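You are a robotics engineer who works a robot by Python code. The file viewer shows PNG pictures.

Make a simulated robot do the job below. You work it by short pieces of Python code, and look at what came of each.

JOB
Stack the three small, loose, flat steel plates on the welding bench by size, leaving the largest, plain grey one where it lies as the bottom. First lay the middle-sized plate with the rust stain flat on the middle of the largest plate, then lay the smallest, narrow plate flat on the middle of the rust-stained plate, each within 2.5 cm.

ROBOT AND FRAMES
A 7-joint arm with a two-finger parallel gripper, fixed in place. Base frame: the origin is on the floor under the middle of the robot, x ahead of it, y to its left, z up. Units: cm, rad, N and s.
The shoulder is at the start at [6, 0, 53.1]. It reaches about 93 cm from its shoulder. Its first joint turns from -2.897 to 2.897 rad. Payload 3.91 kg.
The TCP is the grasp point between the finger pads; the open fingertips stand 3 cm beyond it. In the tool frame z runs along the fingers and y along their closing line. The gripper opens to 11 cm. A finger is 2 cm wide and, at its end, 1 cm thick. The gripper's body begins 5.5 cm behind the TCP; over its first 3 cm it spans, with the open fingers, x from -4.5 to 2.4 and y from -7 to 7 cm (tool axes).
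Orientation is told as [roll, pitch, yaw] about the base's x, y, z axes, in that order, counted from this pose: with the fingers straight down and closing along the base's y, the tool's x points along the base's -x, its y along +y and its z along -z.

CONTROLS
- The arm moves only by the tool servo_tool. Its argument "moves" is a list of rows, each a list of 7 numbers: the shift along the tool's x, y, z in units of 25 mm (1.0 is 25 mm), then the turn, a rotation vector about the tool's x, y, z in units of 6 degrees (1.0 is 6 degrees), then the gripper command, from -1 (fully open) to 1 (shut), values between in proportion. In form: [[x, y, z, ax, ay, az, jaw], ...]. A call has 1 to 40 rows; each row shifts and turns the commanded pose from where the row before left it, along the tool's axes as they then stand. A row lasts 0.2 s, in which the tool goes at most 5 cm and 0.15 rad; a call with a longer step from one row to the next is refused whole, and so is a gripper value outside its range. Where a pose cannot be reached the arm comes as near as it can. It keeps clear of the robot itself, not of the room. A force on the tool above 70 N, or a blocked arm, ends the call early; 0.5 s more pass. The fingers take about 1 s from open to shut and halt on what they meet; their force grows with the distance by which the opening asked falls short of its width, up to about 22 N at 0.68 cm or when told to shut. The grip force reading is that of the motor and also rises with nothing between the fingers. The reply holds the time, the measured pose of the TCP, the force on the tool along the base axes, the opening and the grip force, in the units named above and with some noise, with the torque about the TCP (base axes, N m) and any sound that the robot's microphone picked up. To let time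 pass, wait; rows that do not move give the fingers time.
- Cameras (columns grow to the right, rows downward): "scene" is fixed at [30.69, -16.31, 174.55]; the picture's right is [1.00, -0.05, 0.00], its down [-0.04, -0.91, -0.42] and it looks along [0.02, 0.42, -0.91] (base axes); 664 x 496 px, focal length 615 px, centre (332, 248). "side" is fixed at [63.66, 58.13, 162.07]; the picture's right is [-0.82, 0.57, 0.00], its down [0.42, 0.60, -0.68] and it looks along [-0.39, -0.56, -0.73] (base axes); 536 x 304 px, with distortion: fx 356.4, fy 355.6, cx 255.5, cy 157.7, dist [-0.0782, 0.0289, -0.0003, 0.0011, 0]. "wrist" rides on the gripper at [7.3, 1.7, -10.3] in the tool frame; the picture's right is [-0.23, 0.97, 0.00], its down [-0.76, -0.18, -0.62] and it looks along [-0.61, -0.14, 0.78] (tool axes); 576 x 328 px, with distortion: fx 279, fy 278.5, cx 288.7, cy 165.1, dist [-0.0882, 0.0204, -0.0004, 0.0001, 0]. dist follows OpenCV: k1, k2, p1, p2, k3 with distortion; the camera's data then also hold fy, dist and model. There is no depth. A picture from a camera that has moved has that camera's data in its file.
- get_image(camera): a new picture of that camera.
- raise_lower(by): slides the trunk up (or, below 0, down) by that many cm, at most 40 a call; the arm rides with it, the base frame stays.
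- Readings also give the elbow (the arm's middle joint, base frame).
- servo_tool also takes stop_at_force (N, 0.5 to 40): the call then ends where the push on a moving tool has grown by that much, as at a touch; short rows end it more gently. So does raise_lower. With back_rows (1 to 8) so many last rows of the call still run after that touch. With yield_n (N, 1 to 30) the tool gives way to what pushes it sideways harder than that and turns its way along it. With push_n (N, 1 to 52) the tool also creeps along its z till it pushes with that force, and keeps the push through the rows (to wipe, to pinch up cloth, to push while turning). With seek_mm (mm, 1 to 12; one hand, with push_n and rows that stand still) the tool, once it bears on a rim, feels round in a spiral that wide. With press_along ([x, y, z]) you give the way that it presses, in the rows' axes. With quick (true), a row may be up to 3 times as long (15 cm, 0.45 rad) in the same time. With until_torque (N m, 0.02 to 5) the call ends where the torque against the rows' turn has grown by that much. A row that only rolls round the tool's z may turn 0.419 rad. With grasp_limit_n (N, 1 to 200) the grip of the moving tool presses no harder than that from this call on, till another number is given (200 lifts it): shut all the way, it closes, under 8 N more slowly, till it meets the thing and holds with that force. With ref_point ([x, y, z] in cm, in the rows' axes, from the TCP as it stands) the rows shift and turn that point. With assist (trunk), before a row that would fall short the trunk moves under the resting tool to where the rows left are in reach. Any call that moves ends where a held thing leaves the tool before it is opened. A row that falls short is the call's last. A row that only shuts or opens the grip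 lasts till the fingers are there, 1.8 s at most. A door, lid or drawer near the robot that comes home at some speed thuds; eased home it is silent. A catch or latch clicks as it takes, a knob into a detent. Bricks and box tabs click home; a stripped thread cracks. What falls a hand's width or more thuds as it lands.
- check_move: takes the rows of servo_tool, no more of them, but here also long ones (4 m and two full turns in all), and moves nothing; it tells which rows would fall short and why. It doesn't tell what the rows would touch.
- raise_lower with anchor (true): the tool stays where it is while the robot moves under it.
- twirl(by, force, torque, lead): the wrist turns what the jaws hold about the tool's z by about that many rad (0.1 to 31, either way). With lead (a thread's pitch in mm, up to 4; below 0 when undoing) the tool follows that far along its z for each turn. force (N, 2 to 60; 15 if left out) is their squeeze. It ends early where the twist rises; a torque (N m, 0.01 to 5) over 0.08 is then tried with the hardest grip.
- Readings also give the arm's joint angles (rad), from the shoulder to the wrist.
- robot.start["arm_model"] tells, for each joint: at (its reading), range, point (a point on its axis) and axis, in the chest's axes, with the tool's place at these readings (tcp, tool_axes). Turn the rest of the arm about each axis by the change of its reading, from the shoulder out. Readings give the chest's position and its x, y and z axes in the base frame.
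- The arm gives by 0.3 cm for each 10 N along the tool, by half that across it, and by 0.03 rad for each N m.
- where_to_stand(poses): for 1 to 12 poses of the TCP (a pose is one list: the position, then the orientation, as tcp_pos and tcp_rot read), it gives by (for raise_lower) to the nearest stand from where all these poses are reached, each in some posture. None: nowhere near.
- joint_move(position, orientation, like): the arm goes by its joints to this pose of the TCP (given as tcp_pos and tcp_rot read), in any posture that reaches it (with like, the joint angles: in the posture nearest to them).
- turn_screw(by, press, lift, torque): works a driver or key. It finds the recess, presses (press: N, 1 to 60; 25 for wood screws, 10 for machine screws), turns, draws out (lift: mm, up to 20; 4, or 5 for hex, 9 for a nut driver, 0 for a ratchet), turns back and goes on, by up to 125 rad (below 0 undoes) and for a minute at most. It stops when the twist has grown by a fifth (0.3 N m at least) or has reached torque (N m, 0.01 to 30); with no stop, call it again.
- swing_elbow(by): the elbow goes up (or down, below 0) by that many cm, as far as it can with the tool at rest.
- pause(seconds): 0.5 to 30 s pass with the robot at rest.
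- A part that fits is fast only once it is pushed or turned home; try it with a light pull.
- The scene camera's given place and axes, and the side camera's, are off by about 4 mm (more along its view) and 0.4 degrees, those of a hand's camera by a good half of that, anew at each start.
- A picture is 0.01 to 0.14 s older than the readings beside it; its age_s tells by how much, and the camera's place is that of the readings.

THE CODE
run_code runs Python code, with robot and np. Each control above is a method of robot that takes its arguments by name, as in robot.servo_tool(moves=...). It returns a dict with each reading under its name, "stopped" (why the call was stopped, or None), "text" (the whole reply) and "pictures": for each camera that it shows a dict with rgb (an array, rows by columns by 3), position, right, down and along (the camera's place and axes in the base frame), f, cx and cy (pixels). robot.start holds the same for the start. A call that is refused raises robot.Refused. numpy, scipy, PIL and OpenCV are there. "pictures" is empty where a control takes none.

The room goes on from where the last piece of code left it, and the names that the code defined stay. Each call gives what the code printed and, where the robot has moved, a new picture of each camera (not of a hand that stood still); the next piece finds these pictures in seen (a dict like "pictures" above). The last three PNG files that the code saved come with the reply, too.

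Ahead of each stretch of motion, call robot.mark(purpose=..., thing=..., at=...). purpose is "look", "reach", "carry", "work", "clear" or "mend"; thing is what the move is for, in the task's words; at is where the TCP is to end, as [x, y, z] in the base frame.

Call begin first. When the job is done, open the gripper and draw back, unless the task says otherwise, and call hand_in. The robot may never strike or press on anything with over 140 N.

Request:
begin()

```text
The code runs in /workdir/runs/start0.
clock: 0.0
tcp_pos: [23.04, 22.03, 83.09]
tcp_rot: [-0.004, 0.0, -0.001]
force: [0.3, -0.5, 0.8]
ft_torque: [0.03, 0.0, -0.02]
width: 10.99
gripper_force: 0.1
joint angles: [-1.091, -0.223, -0.133, 1.513, -0.03, 1.85, 0.955]
elbow: [4.54, -4.46, 90.58]
trunk travel left (down, up): [-8.6, 10.4]
chest position: [-0.07, 0.12, 53.09]
chest axes: [[1.0, 0.0, -0.0001], [0.0, 1.0, -0.0017], [0.0001, 0.0017, 1.0]]
at 0 s; pictures: scene, wrist, side
```

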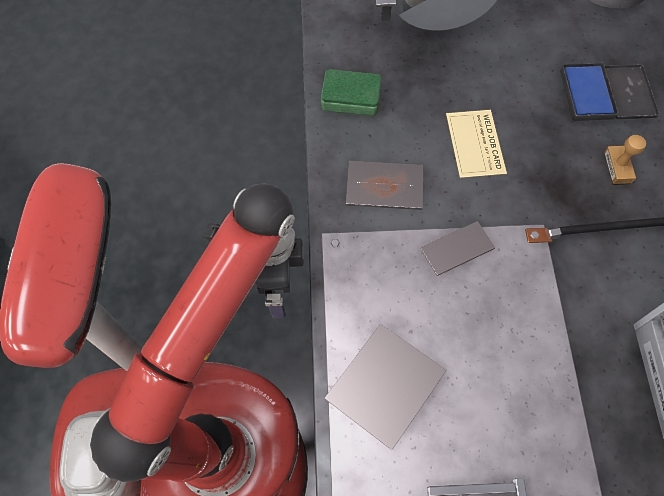

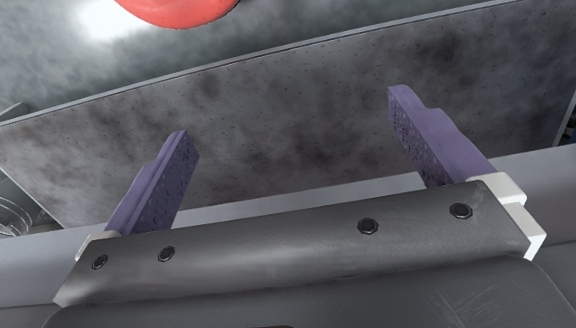

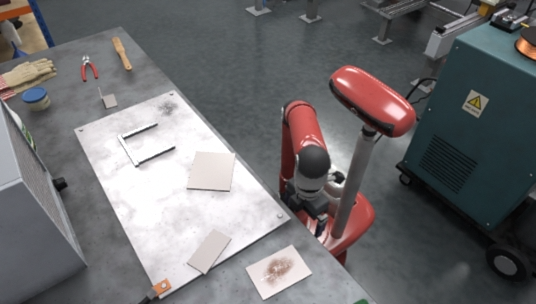

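```python
from PIL import Image
import cv2
print(robot.start.keys())
for k,v in robot.start['pictures'].items():
    print(k,{a:b for a,b in v.items() if a!='rgb'})
print(robot.start['arm_model'])
P=robot.start['pictures']
def crop(img,x0,y0,x1,y1,s,name):
    im=Image.fromarray(np.asarray(img,dtype=np.uint8)).crop((x0,y0,x1,y1)).resize(((x1-x0)*s,(y1-y0)*s),Image.BICUBIC); im.save(name)
crop(P['scene']['rgb'],320,140,520,290,6,'a.png')
crop(P['scene']['rgb'],310,310,470,460,6,'b.png')
crop(P['side']['rgb'],170,135,330,304,6,'c.png')
```

```text
dict_keys(['stopped', 'text', 'clock', 'tcp_pos', 'tcp_rot', 'force', 'ft_torque', 'width', 'gripper_force', 'joint angles', 'elbow', 'trunk travel left (down, up)', 'chest position', 'chest axes', 'pictures', 'arm_model'])
scene {'position': array([ 30.69, -16.31, 174.55]), 'right': array([ 0.9989, -0.047 ,  0.    ]), 'down': array([-0.0427, -0.9061, -0.4209]), 'along': array([ 0.0198,  0.4204, -0.9071]), 'f': 615.1, 'cx': 332.0, 'cy': 248.0, 'age_s': 0.095}
wrist {'position': array([15.79, 23.84, 93.25]), 'right': array([2.277e-01, 9.737e-01, 8.000e-04]), 'down': array([ 0.7612, -0.1785,  0.6235]), 'along': array([ 0.6073, -0.1414, -0.7818]), 'f': 279.0, 'cx': 288.7, 'cy': 165.1, 'fy': 278.5, 'dist': array([-0.0882,  0.0204, -0.0004,  0.0001,  0.    ]), 'model': 'radial', 'age_s': 0.094}
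side {'position': array([ 63.66,  58.13, 162.07]), 'right': array([-0.8196,  0.573 ,  0.    ]), 'down': array([ 0.4197,  0.6003, -0.6808]), 'along': array([-0.3901, -0.5579, -0.7325]), 'f': 356.4, 'cx': 255.5, 'cy': 157.7, 'fy': 355.6, 'dist': array([-0.0782,  0.0289, -0.0003,  0.0011,  0.    ]), 'model': 'radial', 'age_s': 0.109}
{'at': [-1.09153, -0.22288, -0.13212, 1.51268, -0.03002, 1.84918, 0.95452], 'range': [[-2.86234, 2.86234], [-1.46608, 2.05949], [-2.56563, 2.56563], [0.03491, 2.56563], [-2.86234, 2.86234], [-2.00713, 2.00713], [-3.00197, 3.00197]], 'point': [[5.99, -0.06, -16.73], [5.99, -0.09, 0.02], [4.85, -2.31, 10.97], [4.31, -4.46, 37.36], [9.94, 3.28, 44.07], [23.01, 21.7, 50.58], [23.01, 21.72, 43.58]], 'axis': [[0.0001, 0.0017, -1.0], [-0.8873, 0.4611, 0.0006], [-0.1021, -0.1978, 0.9749], [-0.8204, 0.571, 0.0299], [0.5558, 0.7839, 0.2767], [-0.816, 0.5781, 0.001], [0.0003, 0.0022, -1.0]], 'slides': [False, False, False, False, False, False, False], 'tcp': [23.01, 21.75, 30.08], 'tool_axes': [[-1.0, 0.0001, -0.0003], [0.0001, 1.0, 0.0022], [0.0003, 0.0022, -1.0]]}
at 0 s; pictures: a.png, b.png, c.png
```

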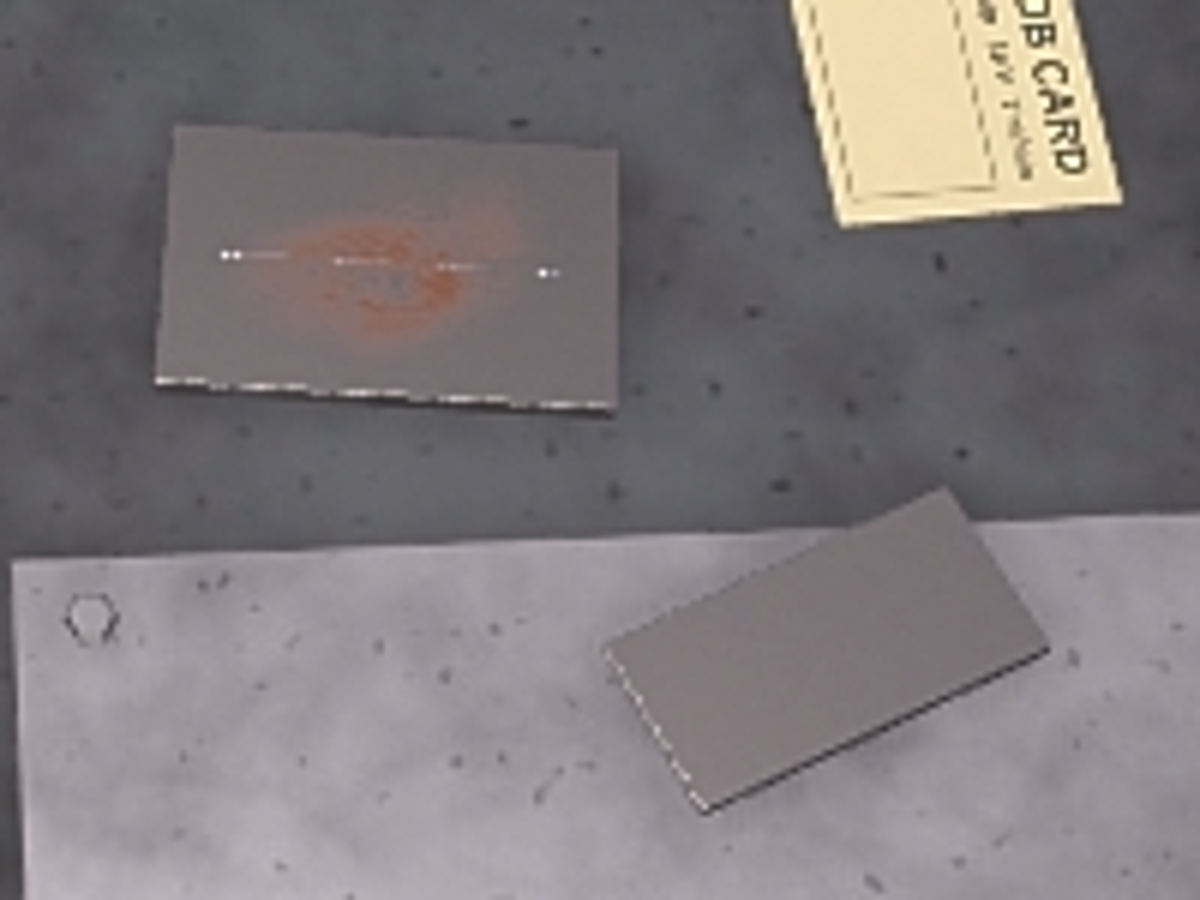

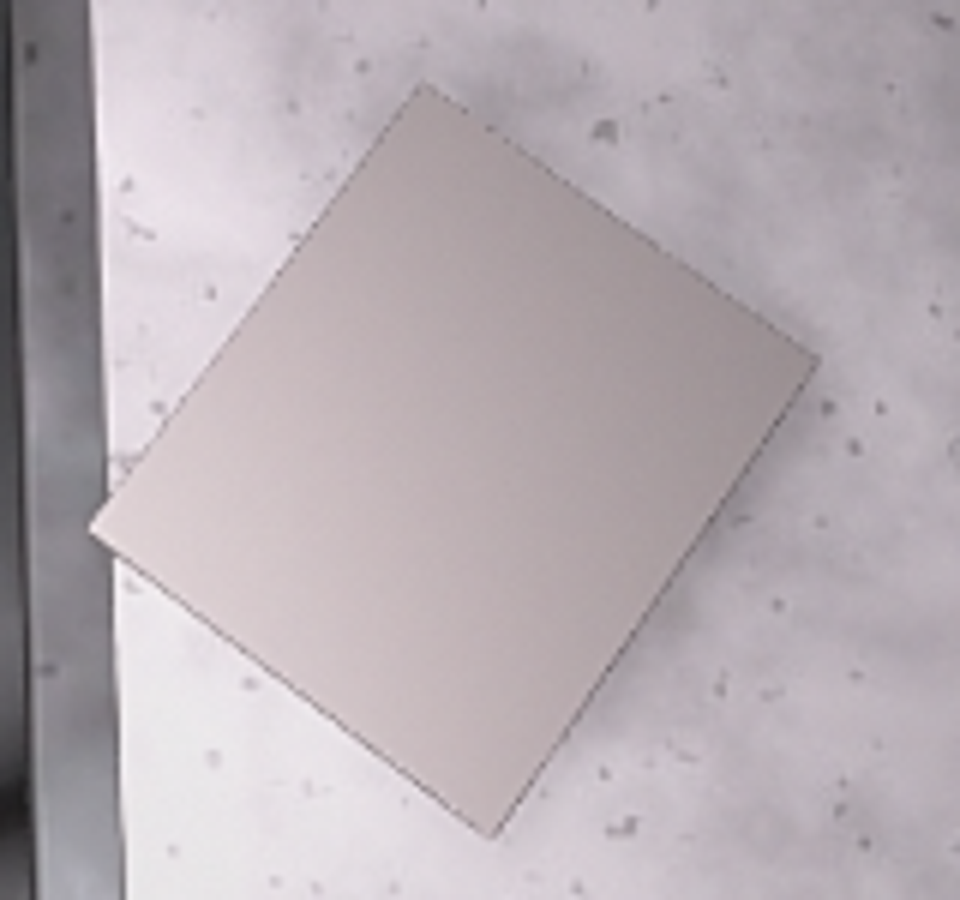

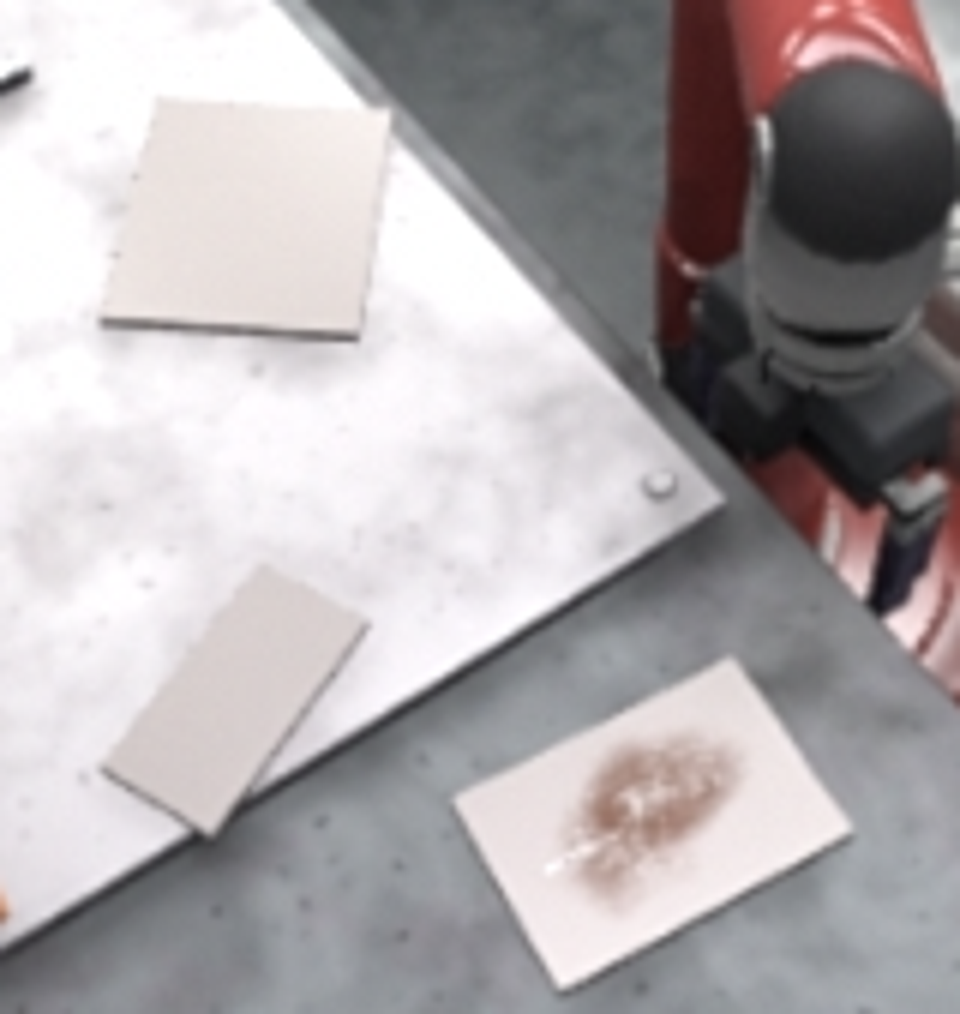

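```python
def ray(c,u,v):
    K=np.array([[c['f'],0,c['cx']],[0,c.get('fy',c['f']),c['cy']],[0,0,1]])
    d=np.array(c.get('dist',np.zeros(5)),float)
    p=cv2.undistortPoints(np.array([[[u,v]]],float),K,d)[0,0]
    r=c['along']+p[0]*c['right']+p[1]*c['down']; return np.array(c['position'],float),r/np.linalg.norm(r)
def proj(c,X):
    X=np.atleast_2d(X).astype(float)-c['position']
    R=np.array([c['right'],c['down'],c['along']])
    K=np.array([[c['f'],0,c['cx']],[0,c.get('fy',c['f']),c['cy']],[0,0,1]])
    return cv2.projectPoints(X@R.T,np.zeros(3),np.zeros(3),K,np.array(c.get('dist',np.zeros(5)),float))[0][:,0]
def tri(rs):
    A=sum(np.eye(3)-np.outer(d,d) for o,d in rs); b=sum((np.eye(3)-np.outer(d,d))@o for o,d in rs)
    X=np.linalg.solve(A,b); return X,[np.linalg.norm(np.cross(X-o,d)) for o,d in rs]
def onz(c,u,v,z):
    o,d=ray(c,u,v); return o+d*(z-o[2])/d[2]
def un(pts,x0,y0,s): return np.array(pts)/s+[x0,y0]-0.5
np.set_printoptions(precision=2,suppress=True)
pts={'rust':(un([(175,126),(618,151),(614,408),(155,381)],320,140,6),un([(853,830),(562,990),(453,803),(731,657)],170,135,6)),
'small':(un([(604,648),(945,486),(1050,647),(706,809)],320,140,6),un([(370,622),(211,835),(103,767),(263,563)],170,135,6)),
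'large':(un([(422,80),(821,358),(493,838),(89,528)],310,310,6),un([(357,334),(102,318),(158,99),(391,110)],170,135,6)),
'mat':(un([(12,562),(92,618)],320,140,6),un([(724,499),(659,483)],170,135,6))}
for off in (0,0.5):
  for k,(a,b) in pts.items():
    Xs=[]
    for p,q in zip(a,b):
        X,e=tri([ray(P['scene'],*(p+off)),ray(P['side'],*(q+off))]); Xs.append(X); print(k,X,np.array(e))
    Xs=np.array(Xs); print(' c',Xs.mean(0),'len',np.linalg.norm(Xs-np.roll(Xs,-1,0),axis=1))
```

```text
rust [35.57 37.89 91.11] [0.39 0.39]
rust [47.26 36.58 91.04] [0.44 0.44]
rust [46.39 28.88 90.88] [0.37 0.37]
rust [34.68 30.1  91.09] [0.29 0.29]
 c [40.97 33.36 91.03] len [11.76  7.75 11.77  7.84]
small [45.18 21.58 91.99] [0.39 0.39]
small [54.22 25.59 92.09] [0.37 0.37]
small [56.14 21.09 91.96] [0.42 0.42]
small [47.17 17.15 92.06] [0.38 0.38]
 c [50.68 21.35 92.03] len [9.89 4.89 9.8  4.86]
large [38.38 10.11 92.29] [0.26 0.26]
large [46.72  3.23 92.22] [0.39 0.39]
large [38.56 -6.76 92.02] [0.27 0.27]
large [30.26  0.15 92.23] [0.21 0.21]
 c [38.48  1.68 92.19] len [10.82 12.9  10.8  12.85]
mat [30.79 24.78 91.68] [0.28 0.28]
mat [32.66 22.94 92.13] [0.33 0.33]
 c [31.73 23.86 91.9 ] len [2.66 2.66]
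rust [35.58 37.95 90.94] [0.48 0.48]
rust [47.28 36.63 90.87] [0.53 0.53]
rust [46.41 28.92 90.71] [0.47 0.47]
rust [34.68 30.16 90.91] [0.39 0.39]
 c [40.99 33.42 90.86] len [11.78  7.76 11.79  7.84]
small [45.2  21.62 91.81] [0.48 0.48]
small [54.25 25.62 91.91] [0.46 0.46]
small [56.17 21.12 91.78] [0.51 0.51]
small [47.18 17.19 91.88] [0.48 0.48]
 c [50.7  21.39 91.85] len [9.9  4.9  9.81 4.86]
large [38.37 10.14 92.09] [0.36 0.36]
large [46.73  3.24 92.03] [0.48 0.48]
large [38.54 -6.76 91.8 ] [0.37 0.37]
large [30.23  0.17 92.01] [0.3 0.3]
 c [38.47  1.7  91.98] len [10.84 12.92 10.82 12.87]
mat [30.79 24.83 91.49] [0.37 0.37]
mat [32.66 22.99 91.94] [0.42 0.42]
 c [31.72 23.91 91.71] len [2.66 2.66]
at 0 s; pictures: none, as the robot has not moved
```

```python
from scipy.spatial.transform import Rotation as Rot
from scipy.optimize import least_squares
def avg(cam,n=8):
    ims=[robot.get_image(camera=cam)['pictures'][cam] for _ in range(n)]
    c=dict(ims[-1]); c['rgb']=np.mean([i['rgb'].astype(float) for i in ims],0); return c
S0=avg('scene',6); D0=avg('side',6); W0=avg('wrist',3)
g=S0['rgb'].mean(2)
for v in (10,60,120,180,330,480):
    print(v,g[v,296:322].round())
for uv in [(302,0),(306.5,150),(312,330),(316,490)]:
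    print(uv,onz(S0,*uv,90.5))
for uv in [(122,27),(220,135),(329,252),(372,298)]:
    print(uv,onz(D0,*uv,90.5))
crop(W0['rgb'],0,0,576,328,2,'a.png')
crop(D0['rgb'],0,0,536,304,2,'b.png')
crop(S0['rgb'],0,140,340,496,3,'c.png')
```

```text
10 [67. 68. 67. 68. 65. 80. 96. 92. 88. 89. 88. 86. 85. 86. 86. 86. 85. 85.
 85. 83. 84. 85. 86. 86. 85. 85.]
60 [68. 69. 68. 68. 69. 68. 66. 85. 97. 93. 92. 91. 90. 89. 88. 87. 86. 84.
 83. 83. 83. 83. 83. 83. 84. 85.]
120 [67. 68. 69. 69. 69. 70. 70. 69. 67. 95. 99. 99. 98. 97. 97. 95. 94. 94.
 94. 94. 94. 94. 93. 91. 89. 90.]
180 [ 73.  72.  72.  72.  70.  70.  70.  69.  70.  69.  75.  76. 100.  98.
  98.  97.  96.  95.  93.  91.  92.  92.  91.  92.  92.  91.]
330 [ 65.  65.  65.  65.  65.  65.  65.  64.  63.  63.  62.  63.  63.  62.
  60.  48.  92. 119. 107. 106. 106. 108. 110. 112. 113. 113.]
480 [ 51.  48.  46.  44.  42.  38.  34.  31.  32.  29.  19.  84. 140. 134.
 135. 139. 142. 145. 150. 144.  72. 148. 173. 159. 159. 157.]
(302, 0) [29.36 73.51 90.5 ]
(306.5, 150) [29.21 40.39 90.5 ]
(312, 330) [29.09  9.97 90.5 ]
(316, 490) [ 28.89 -11.21  90.5 ]
(122, 27) [ 28.58 -92.27  90.5 ]
(220, 135) [28.84 -9.75 90.5 ]
(329, 252) [28.59 36.35 90.5 ]
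(372, 298) [28.52 49.18 90.5 ]
at 0 s; pictures: a.png, b.png, c.png
```

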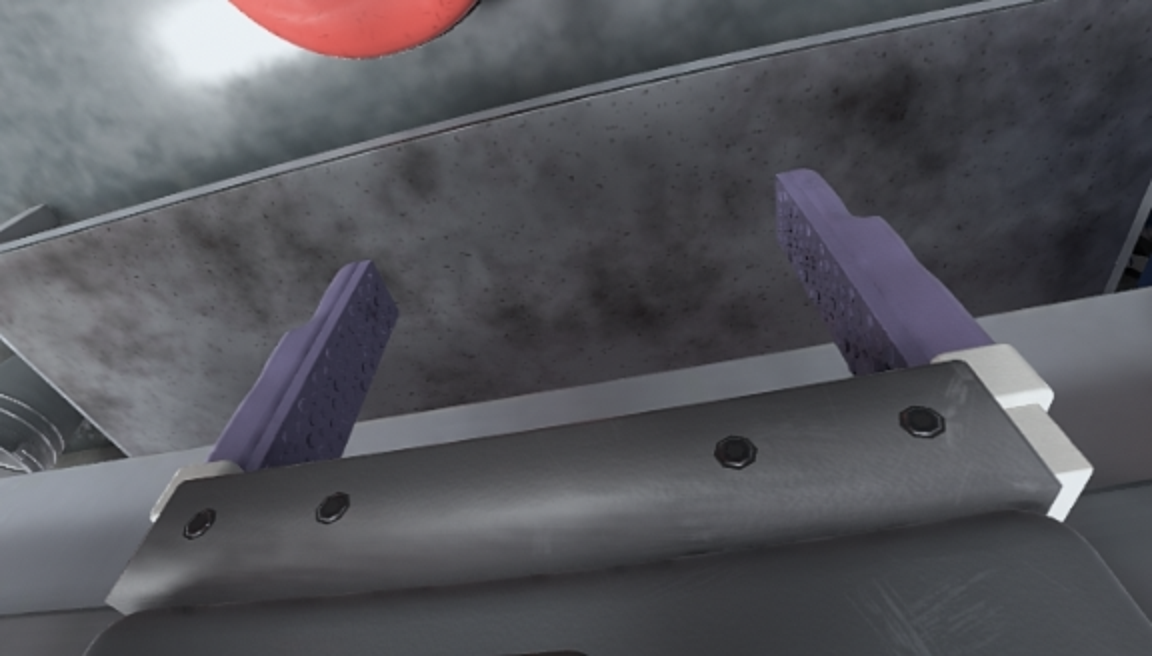

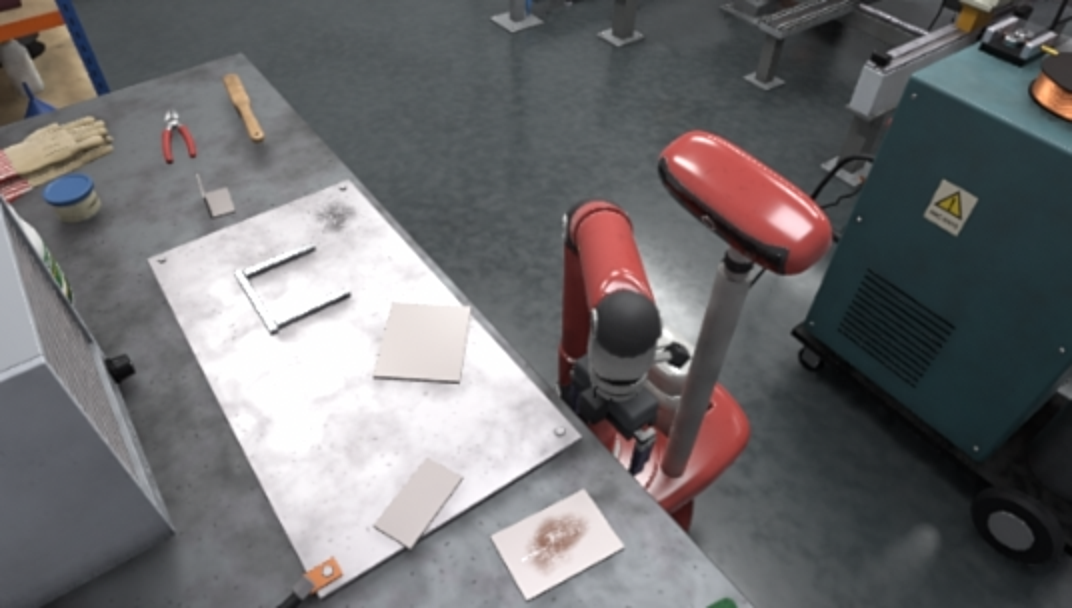

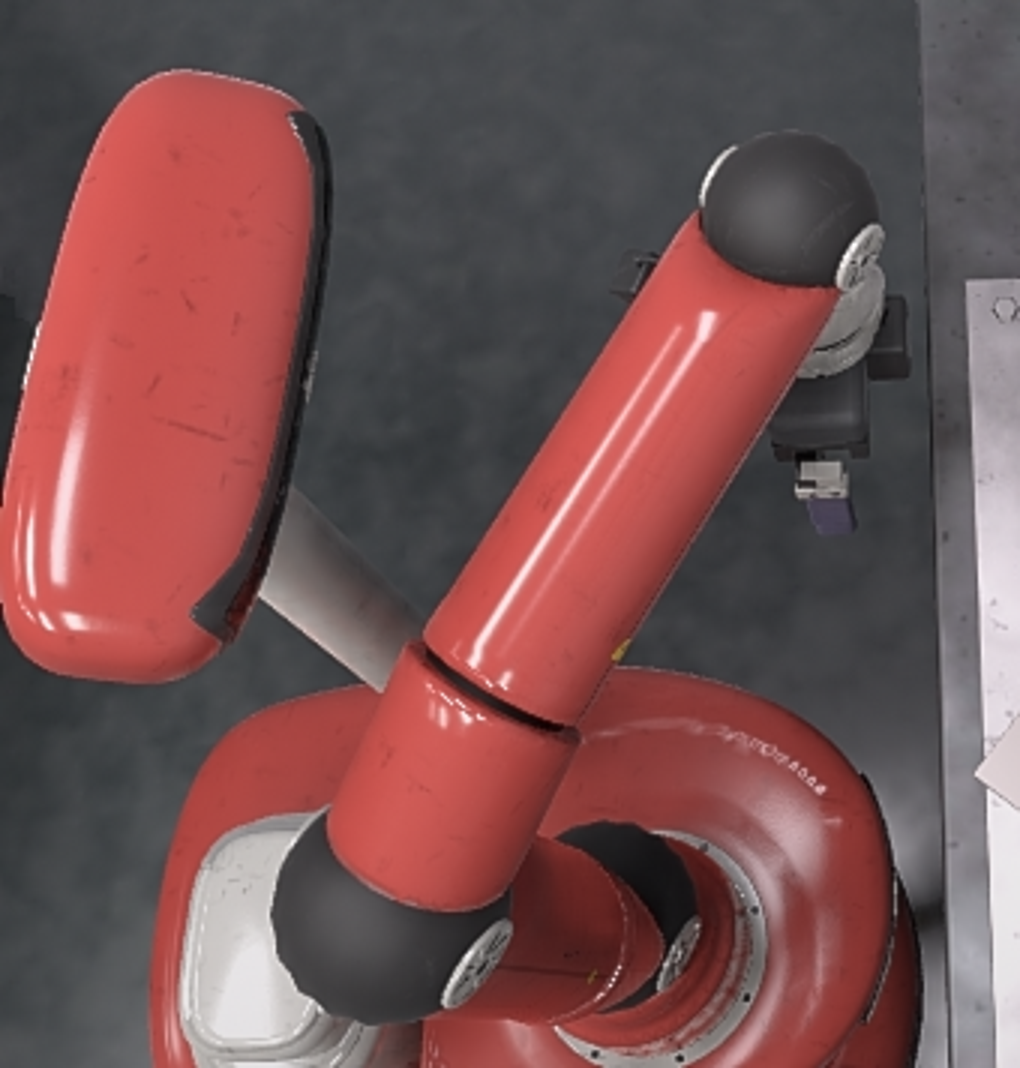

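```python
M=robot.start['arm_model']; q0=np.array(M['at']); rng=np.array(M['range']); JP=np.array(M['point']); JA=np.array(M['axis']); JA/=np.linalg.norm(JA,axis=1)[:,None]
R0=np.diag([-1.,1,-1])
CA=np.array(robot.start['chest axes']).T
def fk(q,cz=63.4):
    R=np.eye(3); t=np.zeros(3); pts=[]
    for i in range(7):
        pts.append(R@JP[i]+t)
        Ri=Rot.from_rotvec(JA[i]*(q[i]-q0[i])).as_matrix()
        t=R@(JP[i]-Ri@JP[i])+t; R=R@Ri
    c=np.array([-0.07,0.12,cz])
    return CA@(R@np.array(M['tcp'])+t)+c, CA@R@np.array(M['tool_axes']).T, np.array(pts)@CA.T+c
def Rt(rpy): return Rot.from_euler('xyz',rpy).as_matrix()@R0
def rpy(R): return Rot.from_matrix(R@R0.T).as_euler('xyz')
def ik(p,R,qs=q0,cz=63.4):
    def f(q):
        a,b,pp=fk(q,cz); return np.r_[a-p,30*Rot.from_matrix(b@R.T).as_rotvec(),0.02*(q-qs)]
    r=least_squares(f,np.clip(qs,rng[:,0]+1e-3,rng[:,1]-1e-3),bounds=(rng[:,0],rng[:,1])); return r.x,np.linalg.norm(r.fun[:6])
def clear(q,cz=63.4):
    pp=fk(q,cz)[2]; s=np.linspace(0,1,30)[:,None]
    L=np.vstack([pp[1]+(pp[3]-pp[1])*s,pp[3]+(pp[5]-pp[3])*s])
    return np.min(np.hypot(np.maximum(28.8-L[:,0],0),np.maximum(L[:,2]-91.5,0)))
print(fk(q0,53.09)[:2])
d=np.radians
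for name,xy,z,yaws in [('rust',(41,33.4),90.5,[-6]),('small',(50.7,21.4),91.5,[24]),('large',(38.5,1.7),92.2,[-6,51])]:
  for yaw in yaws:
    for lean in (0,5,10,15,20):
        out=[]
        for h in (0,2,5):
            R=Rt([0,-d(lean),d(yaw)]); p=np.r_[xy,z+h]-3*R[:,2]
            q,e=ik(p,R); out.append(f"h{h}: e{e:.2f} q6 {q[5]:.2f} q4 {q[3]:.2f} q7 {q[6]:.2f} cl {clear(q):.1f}")
        print(name,yaw,lean,R[:,2],' | '.join(out))
```

```text
(array([22.94, 21.92, 83.13]), array([[-1.,  0.,  0.],
       [ 0.,  1.,  0.],
       [-0.,  0., -1.]]))
rust -6 0 [ 0.  0. -1.] h0: e0.00 q6 2.00 q4 0.73 q7 0.83 cl 9.9 | h2: e1.21 q6 2.01 q4 0.70 q7 0.87 cl 10.1 | h5: e3.19 q6 2.01 q4 0.68 q7 0.87 cl 10.9
rust -6 5 [ 0.09 -0.01 -1.  ] h0: e0.00 q6 1.91 q4 0.82 q7 0.83 cl 11.7 | h2: e0.00 q6 2.01 q4 0.67 q7 0.83 cl 10.6 | h5: e1.97 q6 2.01 q4 0.64 q7 0.82 cl 11.4
rust -6 10 [ 0.17 -0.02 -0.98] h0: e0.00 q6 1.82 q4 0.91 q7 0.85 cl 13.2 | h2: e0.00 q6 1.90 q4 0.78 q7 0.84 cl 12.7 | h5: e0.72 q6 2.01 q4 0.60 q7 0.79 cl 11.8
rust -6 15 [ 0.26 -0.03 -0.97] h0: e0.00 q6 1.73 q4 1.00 q7 0.88 cl 14.5 | h2: e0.00 q6 1.81 q4 0.88 q7 0.86 cl 14.3 | h5: e0.00 q6 1.95 q4 0.64 q7 0.82 cl 12.8
rust -6 20 [ 0.34 -0.04 -0.94] h0: e0.00 q6 1.65 q4 1.08 q7 0.92 cl 15.4 | h2: e0.00 q6 1.72 q4 0.97 q7 0.89 cl 15.5 | h5: e0.00 q6 1.84 q4 0.77 q7 0.85 cl 14.9
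small 24 0 [ 0.  0. -1.] h0: e1.02 q6 2.01 q4 0.67 q7 0.03 cl 6.4 | h2: e2.31 q6 2.01 q4 0.66 q7 0.03 cl 7.0 | h5: e4.28 q6 2.01 q4 0.64 q7 0.03 cl 7.8
small 24 5 [ 0.08  0.04 -1.  ] h0: e0.00 q6 1.94 q4 0.72 q7 -0.00 cl 7.9 | h2: e0.50 q6 2.01 q4 0.60 q7 0.03 cl 6.7 | h5: e2.48 q6 2.01 q4 0.58 q7 0.03 cl 7.5
small 24 10 [ 0.16  0.07 -0.98] h0: e0.00 q6 1.79 q4 0.87 q7 -0.01 cl 10.5 | h2: e0.00 q6 1.88 q4 0.72 q7 -0.01 cl 9.3 | h5: e0.70 q6 2.01 q4 0.51 q7 0.02 cl 7.0
small 24 15 [ 0.24  0.11 -0.97] h0: e0.00 q6 1.65 q4 1.00 q7 -0.01 cl 12.4 | h2: e0.00 q6 1.73 q4 0.88 q7 -0.01 cl 11.9 | h5: e0.00 q6 1.89 q4 0.64 q7 -0.00 cl 9.7
small 24 20 [ 0.31  0.14 -0.94] h0: e0.00 q6 1.52 q4 1.11 q7 -0.01 cl 13.7 | h2: e0.00 q6 1.59 q4 1.01 q7 -0.01 cl 13.7 | h5: e0.00 q6 1.72 q4 0.82 q7 -0.01 cl 12.7
large -6 0 [ 0.  0. -1.] h0: e0.00 q6 1.90 q4 1.32 q7 0.23 cl 17.8 | h2: e0.00 q6 1.96 q4 1.22 q7 0.20 cl 18.3 | h5: e1.21 q6 2.01 q4 1.13 q7 0.16 cl 18.9
large -6 5 [ 0.09 -0.01 -1.  ] h0: e0.00 q6 1.82 q4 1.38 q7 0.30 cl 18.5 | h2: e0.00 q6 1.88 q4 1.28 q7 0.26 cl 19.1 | h5: e0.00 q6 1.98 q4 1.13 q7 0.21 cl 19.6
large -6 10 [ 0.17 -0.02 -0.98] h0: e0.00 q6 1.74 q4 1.44 q7 0.37 cl 18.9 | h2: e0.00 q6 1.80 q4 1.35 q7 0.34 cl 19.8 | h5: e0.00 q6 1.89 q4 1.20 q7 0.28 cl 20.6
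large -6 15 [ 0.26 -0.03 -0.97] h0: e0.00 q6 1.67 q4 1.50 q7 0.44 cl 19.3 | h2: e0.00 q6 1.72 q4 1.41 q7 0.41 cl 20.2 | h5: e0.00 q6 1.81 q4 1.27 q7 0.36 cl 21.3
large -6 20 [ 0.34 -0.04 -0.94] h0: e0.00 q6 1.60 q4 1.56 q7 0.50 cl 19.5 | h2: e0.00 q6 1.65 q4 1.48 q7 0.47 cl 20.6 | h5: e0.00 q6 1.73 q4 1.35 q7 0.42 cl 21.8
large 51 0 [ 0.  0. -1.] h0: e0.00 q6 2.01 q4 1.32 q7 -0.31 cl 14.5 | h2: e0.00 q6 2.01 q4 1.22 q7 -0.50 cl 16.8 | h5: e1.21 q6 2.01 q4 1.13 q7 -0.84 cl 18.9
large 51 5 [ 0.05  0.07 -1.  ] h0: e0.00 q6 1.98 q4 1.36 q7 -0.20 cl 13.4 | h2: e0.00 q6 2.01 q4 1.27 q7 -0.28 cl 14.8 | h5: e0.00 q6 2.00 q4 1.11 q7 -0.82 cl 19.3
large 51 10 [ 0.11  0.13 -0.98] h0: e0.00 q6 1.90 q4 1.40 q7 -0.21 cl 14.0 | h2: e0.00 q6 1.96 q4 1.31 q7 -0.21 cl 14.3 | h5: e0.00 q6 2.01 q4 1.16 q7 -0.33 cl 16.1
large 51 15 [ 0.16  0.2  -0.97] h0: e0.00 q6 1.82 q4 1.45 q7 -0.20 cl 14.3 | h2: e0.00 q6 1.87 q4 1.36 q7 -0.21 cl 14.8 | h5: e0.00 q6 1.96 q4 1.22 q7 -0.22 cl 15.1
large 51 20 [ 0.22  0.27 -0.94] h0: e0.00 q6 1.75 q4 1.49 q7 -0.18 cl 14.3 | h2: e0.00 q6 1.80 q4 1.41 q7 -0.20 cl 14.9 | h5: e0.00 q6 1.88 q4 1.27 q7 -0.22 cl 15.6
at 0 s; pictures: none, as the robot has not moved
```

```python
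def show(r):
    print({k:r[k] for k in r if k not in('text','pictures','chest axes')})
robot.mark(purpose='reach',thing='rust-stained plate',at=[23.0,22.0,93.4])
last=robot.raise_lower(by=10.3); print(last['text'])
```

```text
clock: 1.8
tcp_pos: [22.95, 21.97, 93.41]
tcp_rot: [-0.004, 0.0, -0.001]
force: [0.3, -0.5, -0.1]
ft_torque: [-0.04, -0.02, 0.0]
width: 10.99
gripper_force: 0.0
joint angles: [-1.091, -0.223, -0.133, 1.511, -0.031, 1.85, 0.955]
elbow: [4.25, -4.29, 100.8]
trunk travel left (down, up): [-18.9, 0.1]
chest position: [-0.07, 0.08, 63.33]
chest axes: [[1.0, 0.0, -0.0002], [0.0, 1.0, -0.0017], [0.0002, 0.0017, 1.0]]
at 2 s; pictures: scene, wrist, side
```

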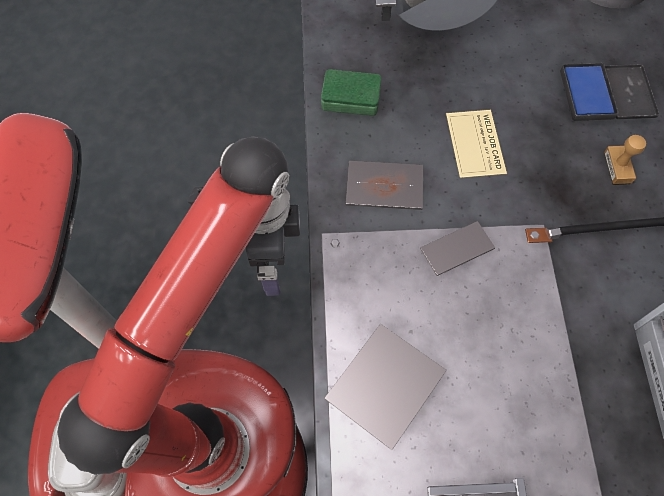

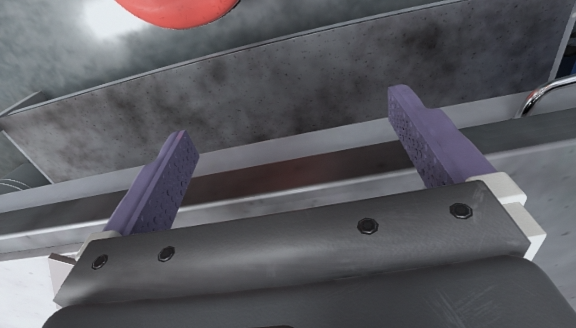

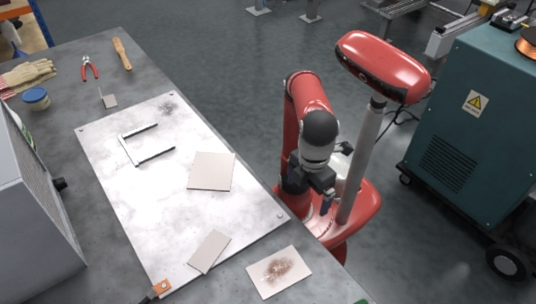

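```python
from scipy.interpolate import PchipInterpolator
S1=avg('scene',4); D1=avg('side',4); W1=avg('wrist',3); st1=last
def state(n=4):
    rs=[robot.get_image(camera='wrist') for _ in range(n)]
    return rs
rs=state(2); print(rs[0].keys()); print(rs[0]['text'])
def jaw(w): return float(np.clip(1-2*w/11.,-1,1))
def tipof(r):
    R=Rt(r['tcp_rot']); return np.array(r['tcp_pos'])+3*R[:,2]
def wp(tip,lean,yaw,w): return np.r_[tip,0,-d(lean),d(yaw),w]
def cur(r,w): return np.r_[tipof(r),r['tcp_rot'],w]
def pose(v):
    R=Rt(v[3:6]); return v[:3]-3*R[:,2],R
def plan(ws,n,ease=True):
    ws=np.array(ws); s=np.r_[0,np.cumsum(np.linalg.norm(np.diff(ws[:,:3],axis=0),axis=1)+10*np.linalg.norm(np.diff(ws[:,3:6],axis=0),axis=1)+1e-6)]; s/=s[-1]
    t=np.linspace(0,1,n+1)
    if ease: t=0.35*t+0.65*(3*t*t-2*t**3)
    V=PchipInterpolator(s,ws)(t); rows=[]
    for a,b in zip(V[:-1],V[1:]):
        pa,Ra=pose(a); pb,Rb=pose(b)
        rows.append([float(x) for x in np.r_[Ra.T@(pb-pa)/2.5,Rot.from_matrix(Ra.T@Rb).as_rotvec()/d(6),jaw(b[6])]])
    return rows,V
def audit(V,q):
    q=np.array(q)
    for v in V:
        q,e=ik(*pose(v),q,63.33); print(v[:3],np.degrees(v[3:6]),f'e {e:.2f} cl {clear(q):.1f}',q)
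rows,V=plan([cur(last,11),wp([25.5,24.5,94.8],6,-1,11),wp([32,30,95.5],11,-4,11),wp([40,33.5,93.8],11,-6,11)],14)
audit(V,last['joint angles'])
print(robot.check_move(moves=rows)['text'])
```

```text
dict_keys(['stopped', 'text', 'taken', 'pictures'])
taken
[22.95 21.96 90.41] [-0.23  0.   -0.06] e 0.00 cl 21.7 [-1.09 -0.22 -0.13  1.51 -0.03  1.85  0.96]
[23.19 22.23 91.19] [-0.19 -0.91 -0.13] e 0.00 cl 22.1 [-1.09 -0.21 -0.13  1.47 -0.04  1.87  0.96]
[23.61 22.67 92.33] [-0.12 -2.21 -0.27] e 0.00 cl 22.6 [-1.09 -0.19 -0.12  1.42 -0.06  1.89  0.96]
[24.24 23.29 93.59] [-0.06 -3.77 -0.5 ] e 0.00 cl 22.9 [-1.1  -0.16 -0.12  1.36 -0.08  1.91  0.96]
[25.08 24.11 94.59] [-0.01 -5.37 -0.83] e 0.00 cl 22.9 [-1.1  -0.12 -0.11  1.29 -0.1   1.92  0.96]
[26.17 25.14 94.97] [ 0.   -6.9  -1.29] e 0.00 cl 22.5 [-1.1  -0.09 -0.11  1.25 -0.12  1.92  0.96]
[27.62 26.51 95.22] [ 0.   -8.55 -2.01] e 0.00 cl 21.8 [-1.09 -0.04 -0.11  1.19 -0.14  1.91  0.96]
[29.32 28.04 95.4 ] [  0.   -10.01  -2.87] e 0.00 cl 21.0 [-1.09  0.01 -0.12  1.13 -0.16  1.9   0.96]
[31.14 29.44 95.49] [  0.   -10.89  -3.68] e 0.00 cl 20.1 [-1.07  0.08 -0.13  1.06 -0.16  1.91  0.95]
[32.94 30.54 95.46] [  0.  -11.   -4.3] e 0.00 cl 18.9 [-1.05  0.14 -0.14  0.98 -0.15  1.92  0.93]
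[34.73 31.47 95.22] [  0.   -11.    -4.83] e 0.00 cl 17.6 [-1.03  0.19 -0.15  0.91 -0.14  1.92  0.91]
[36.43 32.23 94.85] [  0.   -11.    -5.26] e 0.00 cl 16.2 [-1.    0.25 -0.16  0.85 -0.12  1.93  0.89]
[37.94 32.82 94.44] [  0.  -11.   -5.6] e 0.00 cl 15.0 [-0.98  0.29 -0.17  0.8  -0.11  1.93  0.87]
[39.16 33.24 94.07] [  0.   -11.    -5.85] e 0.00 cl 13.9 [-0.96  0.33 -0.17  0.76 -0.1   1.94  0.86]
[40.  33.5 93.8] [  0. -11.  -6.] e 0.00 cl 13.1 [-0.95  0.35 -0.17  0.73 -0.1   1.94  0.85]
every row is in reach
at 2 s; pictures: scene, wrist, side
```

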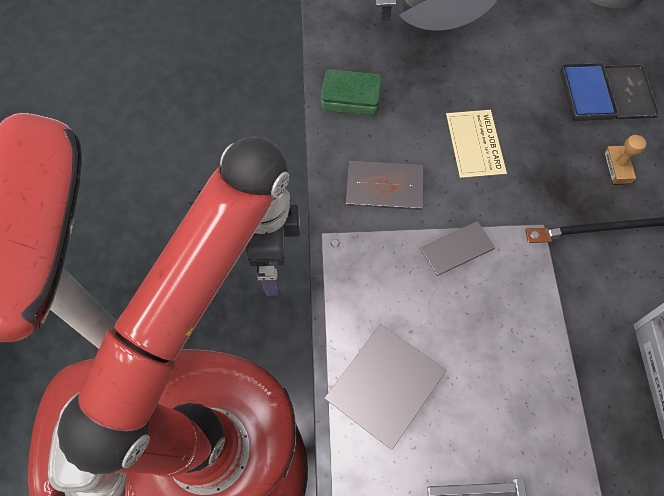

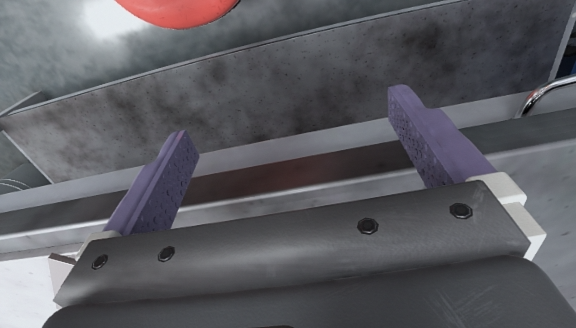

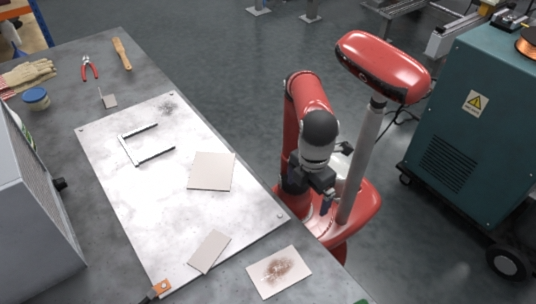

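```python
robot.mark(purpose='reach',thing='rust-stained plate',at=[40.5,33.5,93.6])
last=robot.servo_tool(moves=rows); print(last['text']); print(pose(V[-1])[0],V[-1][3:6],tipof(last))
cmd=V[-1].copy()
S2=avg('scene',4); D2=avg('side',4); W2=avg('wrist',4); st2=last
crop(W2['rgb'],0,0,576,328,3,'a.png')
```

```text
clock: 5.5
tcp_pos: [39.58, 33.48, 96.73]
tcp_rot: [0.002, -0.187, -0.107]
force: [-0.5, 0.1, -0.4]
ft_torque: [0.0, 0.03, 0.01]
width: 10.99
gripper_force: 0.0
joint angles: [-0.927, 0.346, -0.147, 0.733, -0.105, 1.944, 0.855]
elbow: [16.27, 13.01, 97.43]
joints allow a turn about the tool's z of: [2.269, -4.014]
trunk travel left (down, up): [-18.9, 0.1]
chest position: [0.03, 0.32, 63.42]
chest axes: [[1.0, 0.0, -0.0012], [0.0, 1.0, -0.0029], [0.0012, 0.0029, 1.0]]
[39.43 33.56 96.74] [ 0.   -0.19 -0.1 ] [40.14 33.43 93.78]
at 6 s; pictures: scene, wrist, side, a.png
```

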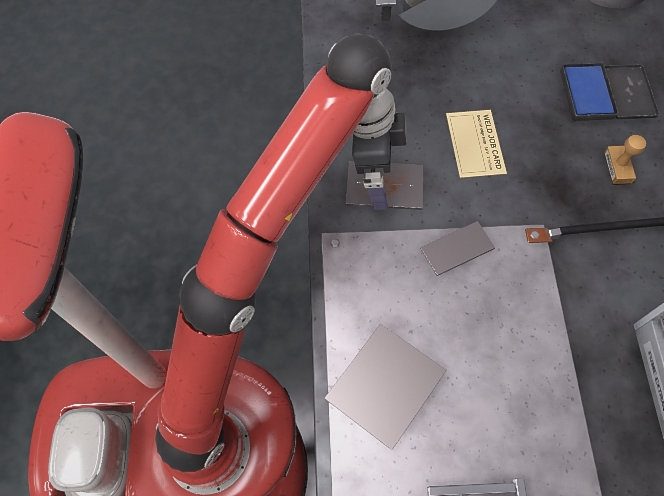

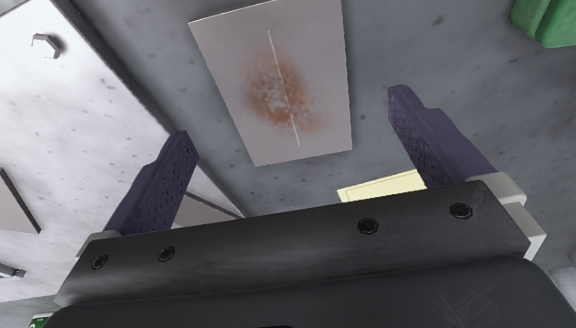

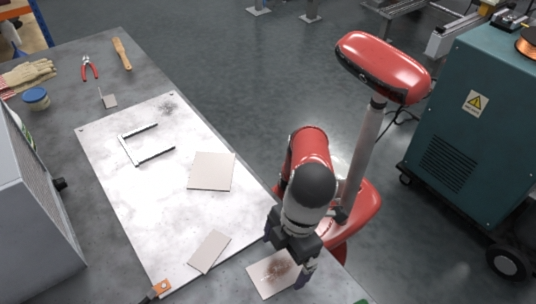

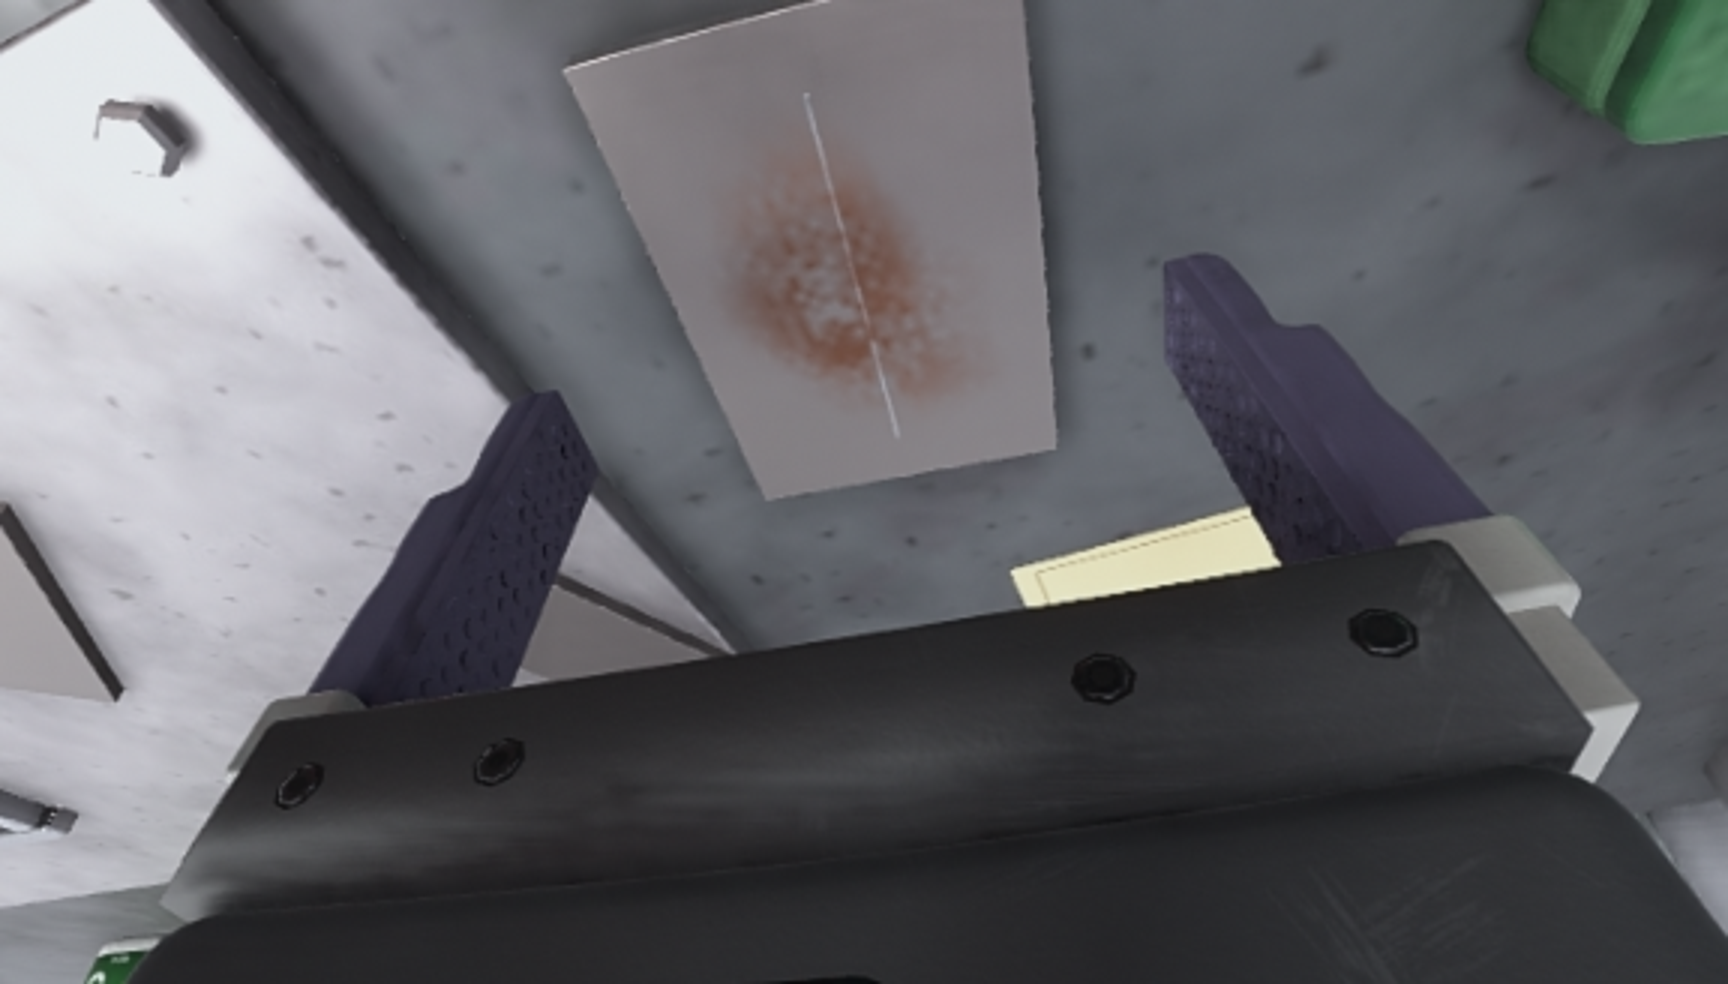

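```python
wr=un([(1057,448),(767,500),(565,70)],0,0,3)
for z in (90,90.5,91):
    X=np.array([onz(W2,*p,z) for p in wr]); print(z,X,np.linalg.norm(np.diff(X,axis=0),axis=1),(X[0]+X[2])/2,np.degrees(np.arctan2(*(X[1]-X[2])[1::-1])))
def toolpts(r,L): return np.array(r['tcp_pos'])+np.array(L)@Rt(r['tcp_rot']).T
L=[(1,5.5,3),(-1,5.5,3),(1,-5.5,3),(-1,-5.5,3)]
print((proj(W2,toolpts(last,L))+.5)*3)
def overlay(c,X,box,s,name):
    x0,y0,x1,y1=box
    im=np.array(Image.fromarray(np.asarray(c['rgb'],dtype=np.uint8)).crop(box).resize(((x1-x0)*s,(y1-y0)*s),Image.BICUBIC))
    for p in proj(c,X): cv2.circle(im,tuple(int(round(a)) for a in (p+.5-[x0,y0])*s),2,(0,255,0),-1)
    if name: Image.fromarray(im).save(name)
    return im
L2=[(a,b,3) for a in(1,-1) for b in (5.5,6.5,-5.5,-6.5)]
a=overlay(S0,toolpts(robot.start,L2),(250,280,300,330),8,None)
b=overlay(S1,toolpts(st1,L2),(245,255,295,305),8,None)
c=overlay(S2,toolpts(st2,L2),(355,168,405,218),8,None)
Image.fromarray(np.hstack([a,b,c])).save('a.png')
overlay(D2,toolpts(st2,L2),(250,215,330,300),10,'b.png');
crop(W2['rgb'],0,150,260,250,6,'c.png')
```

```text
90 [[47.81 36.33 90.  ]
 [46.88 28.27 90.  ]
 [34.8  29.71 90.  ]] [ 8.12 12.17] [41.31 33.02 90.  ] -6.785455038843886
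90.5 [[47.26 36.33 90.5 ]
 [46.36 28.52 90.5 ]
 [34.67 29.92 90.5 ]] [ 7.85 11.78] [40.96 33.12 90.5 ] -6.7854550388438675
91 [[46.71 36.32 91.  ]
 [45.84 28.78 91.  ]
 [34.54 30.12 91.  ]] [ 7.59 11.38] [40.62 33.22 91.  ] -6.7854550388438755
[[1177.91  246.61]
 [1179.05  350.49]
 [ 564.48  376.44]
 [ 608.59  461.77]]
at 6 s; pictures: a.png, b.png, c.png
```

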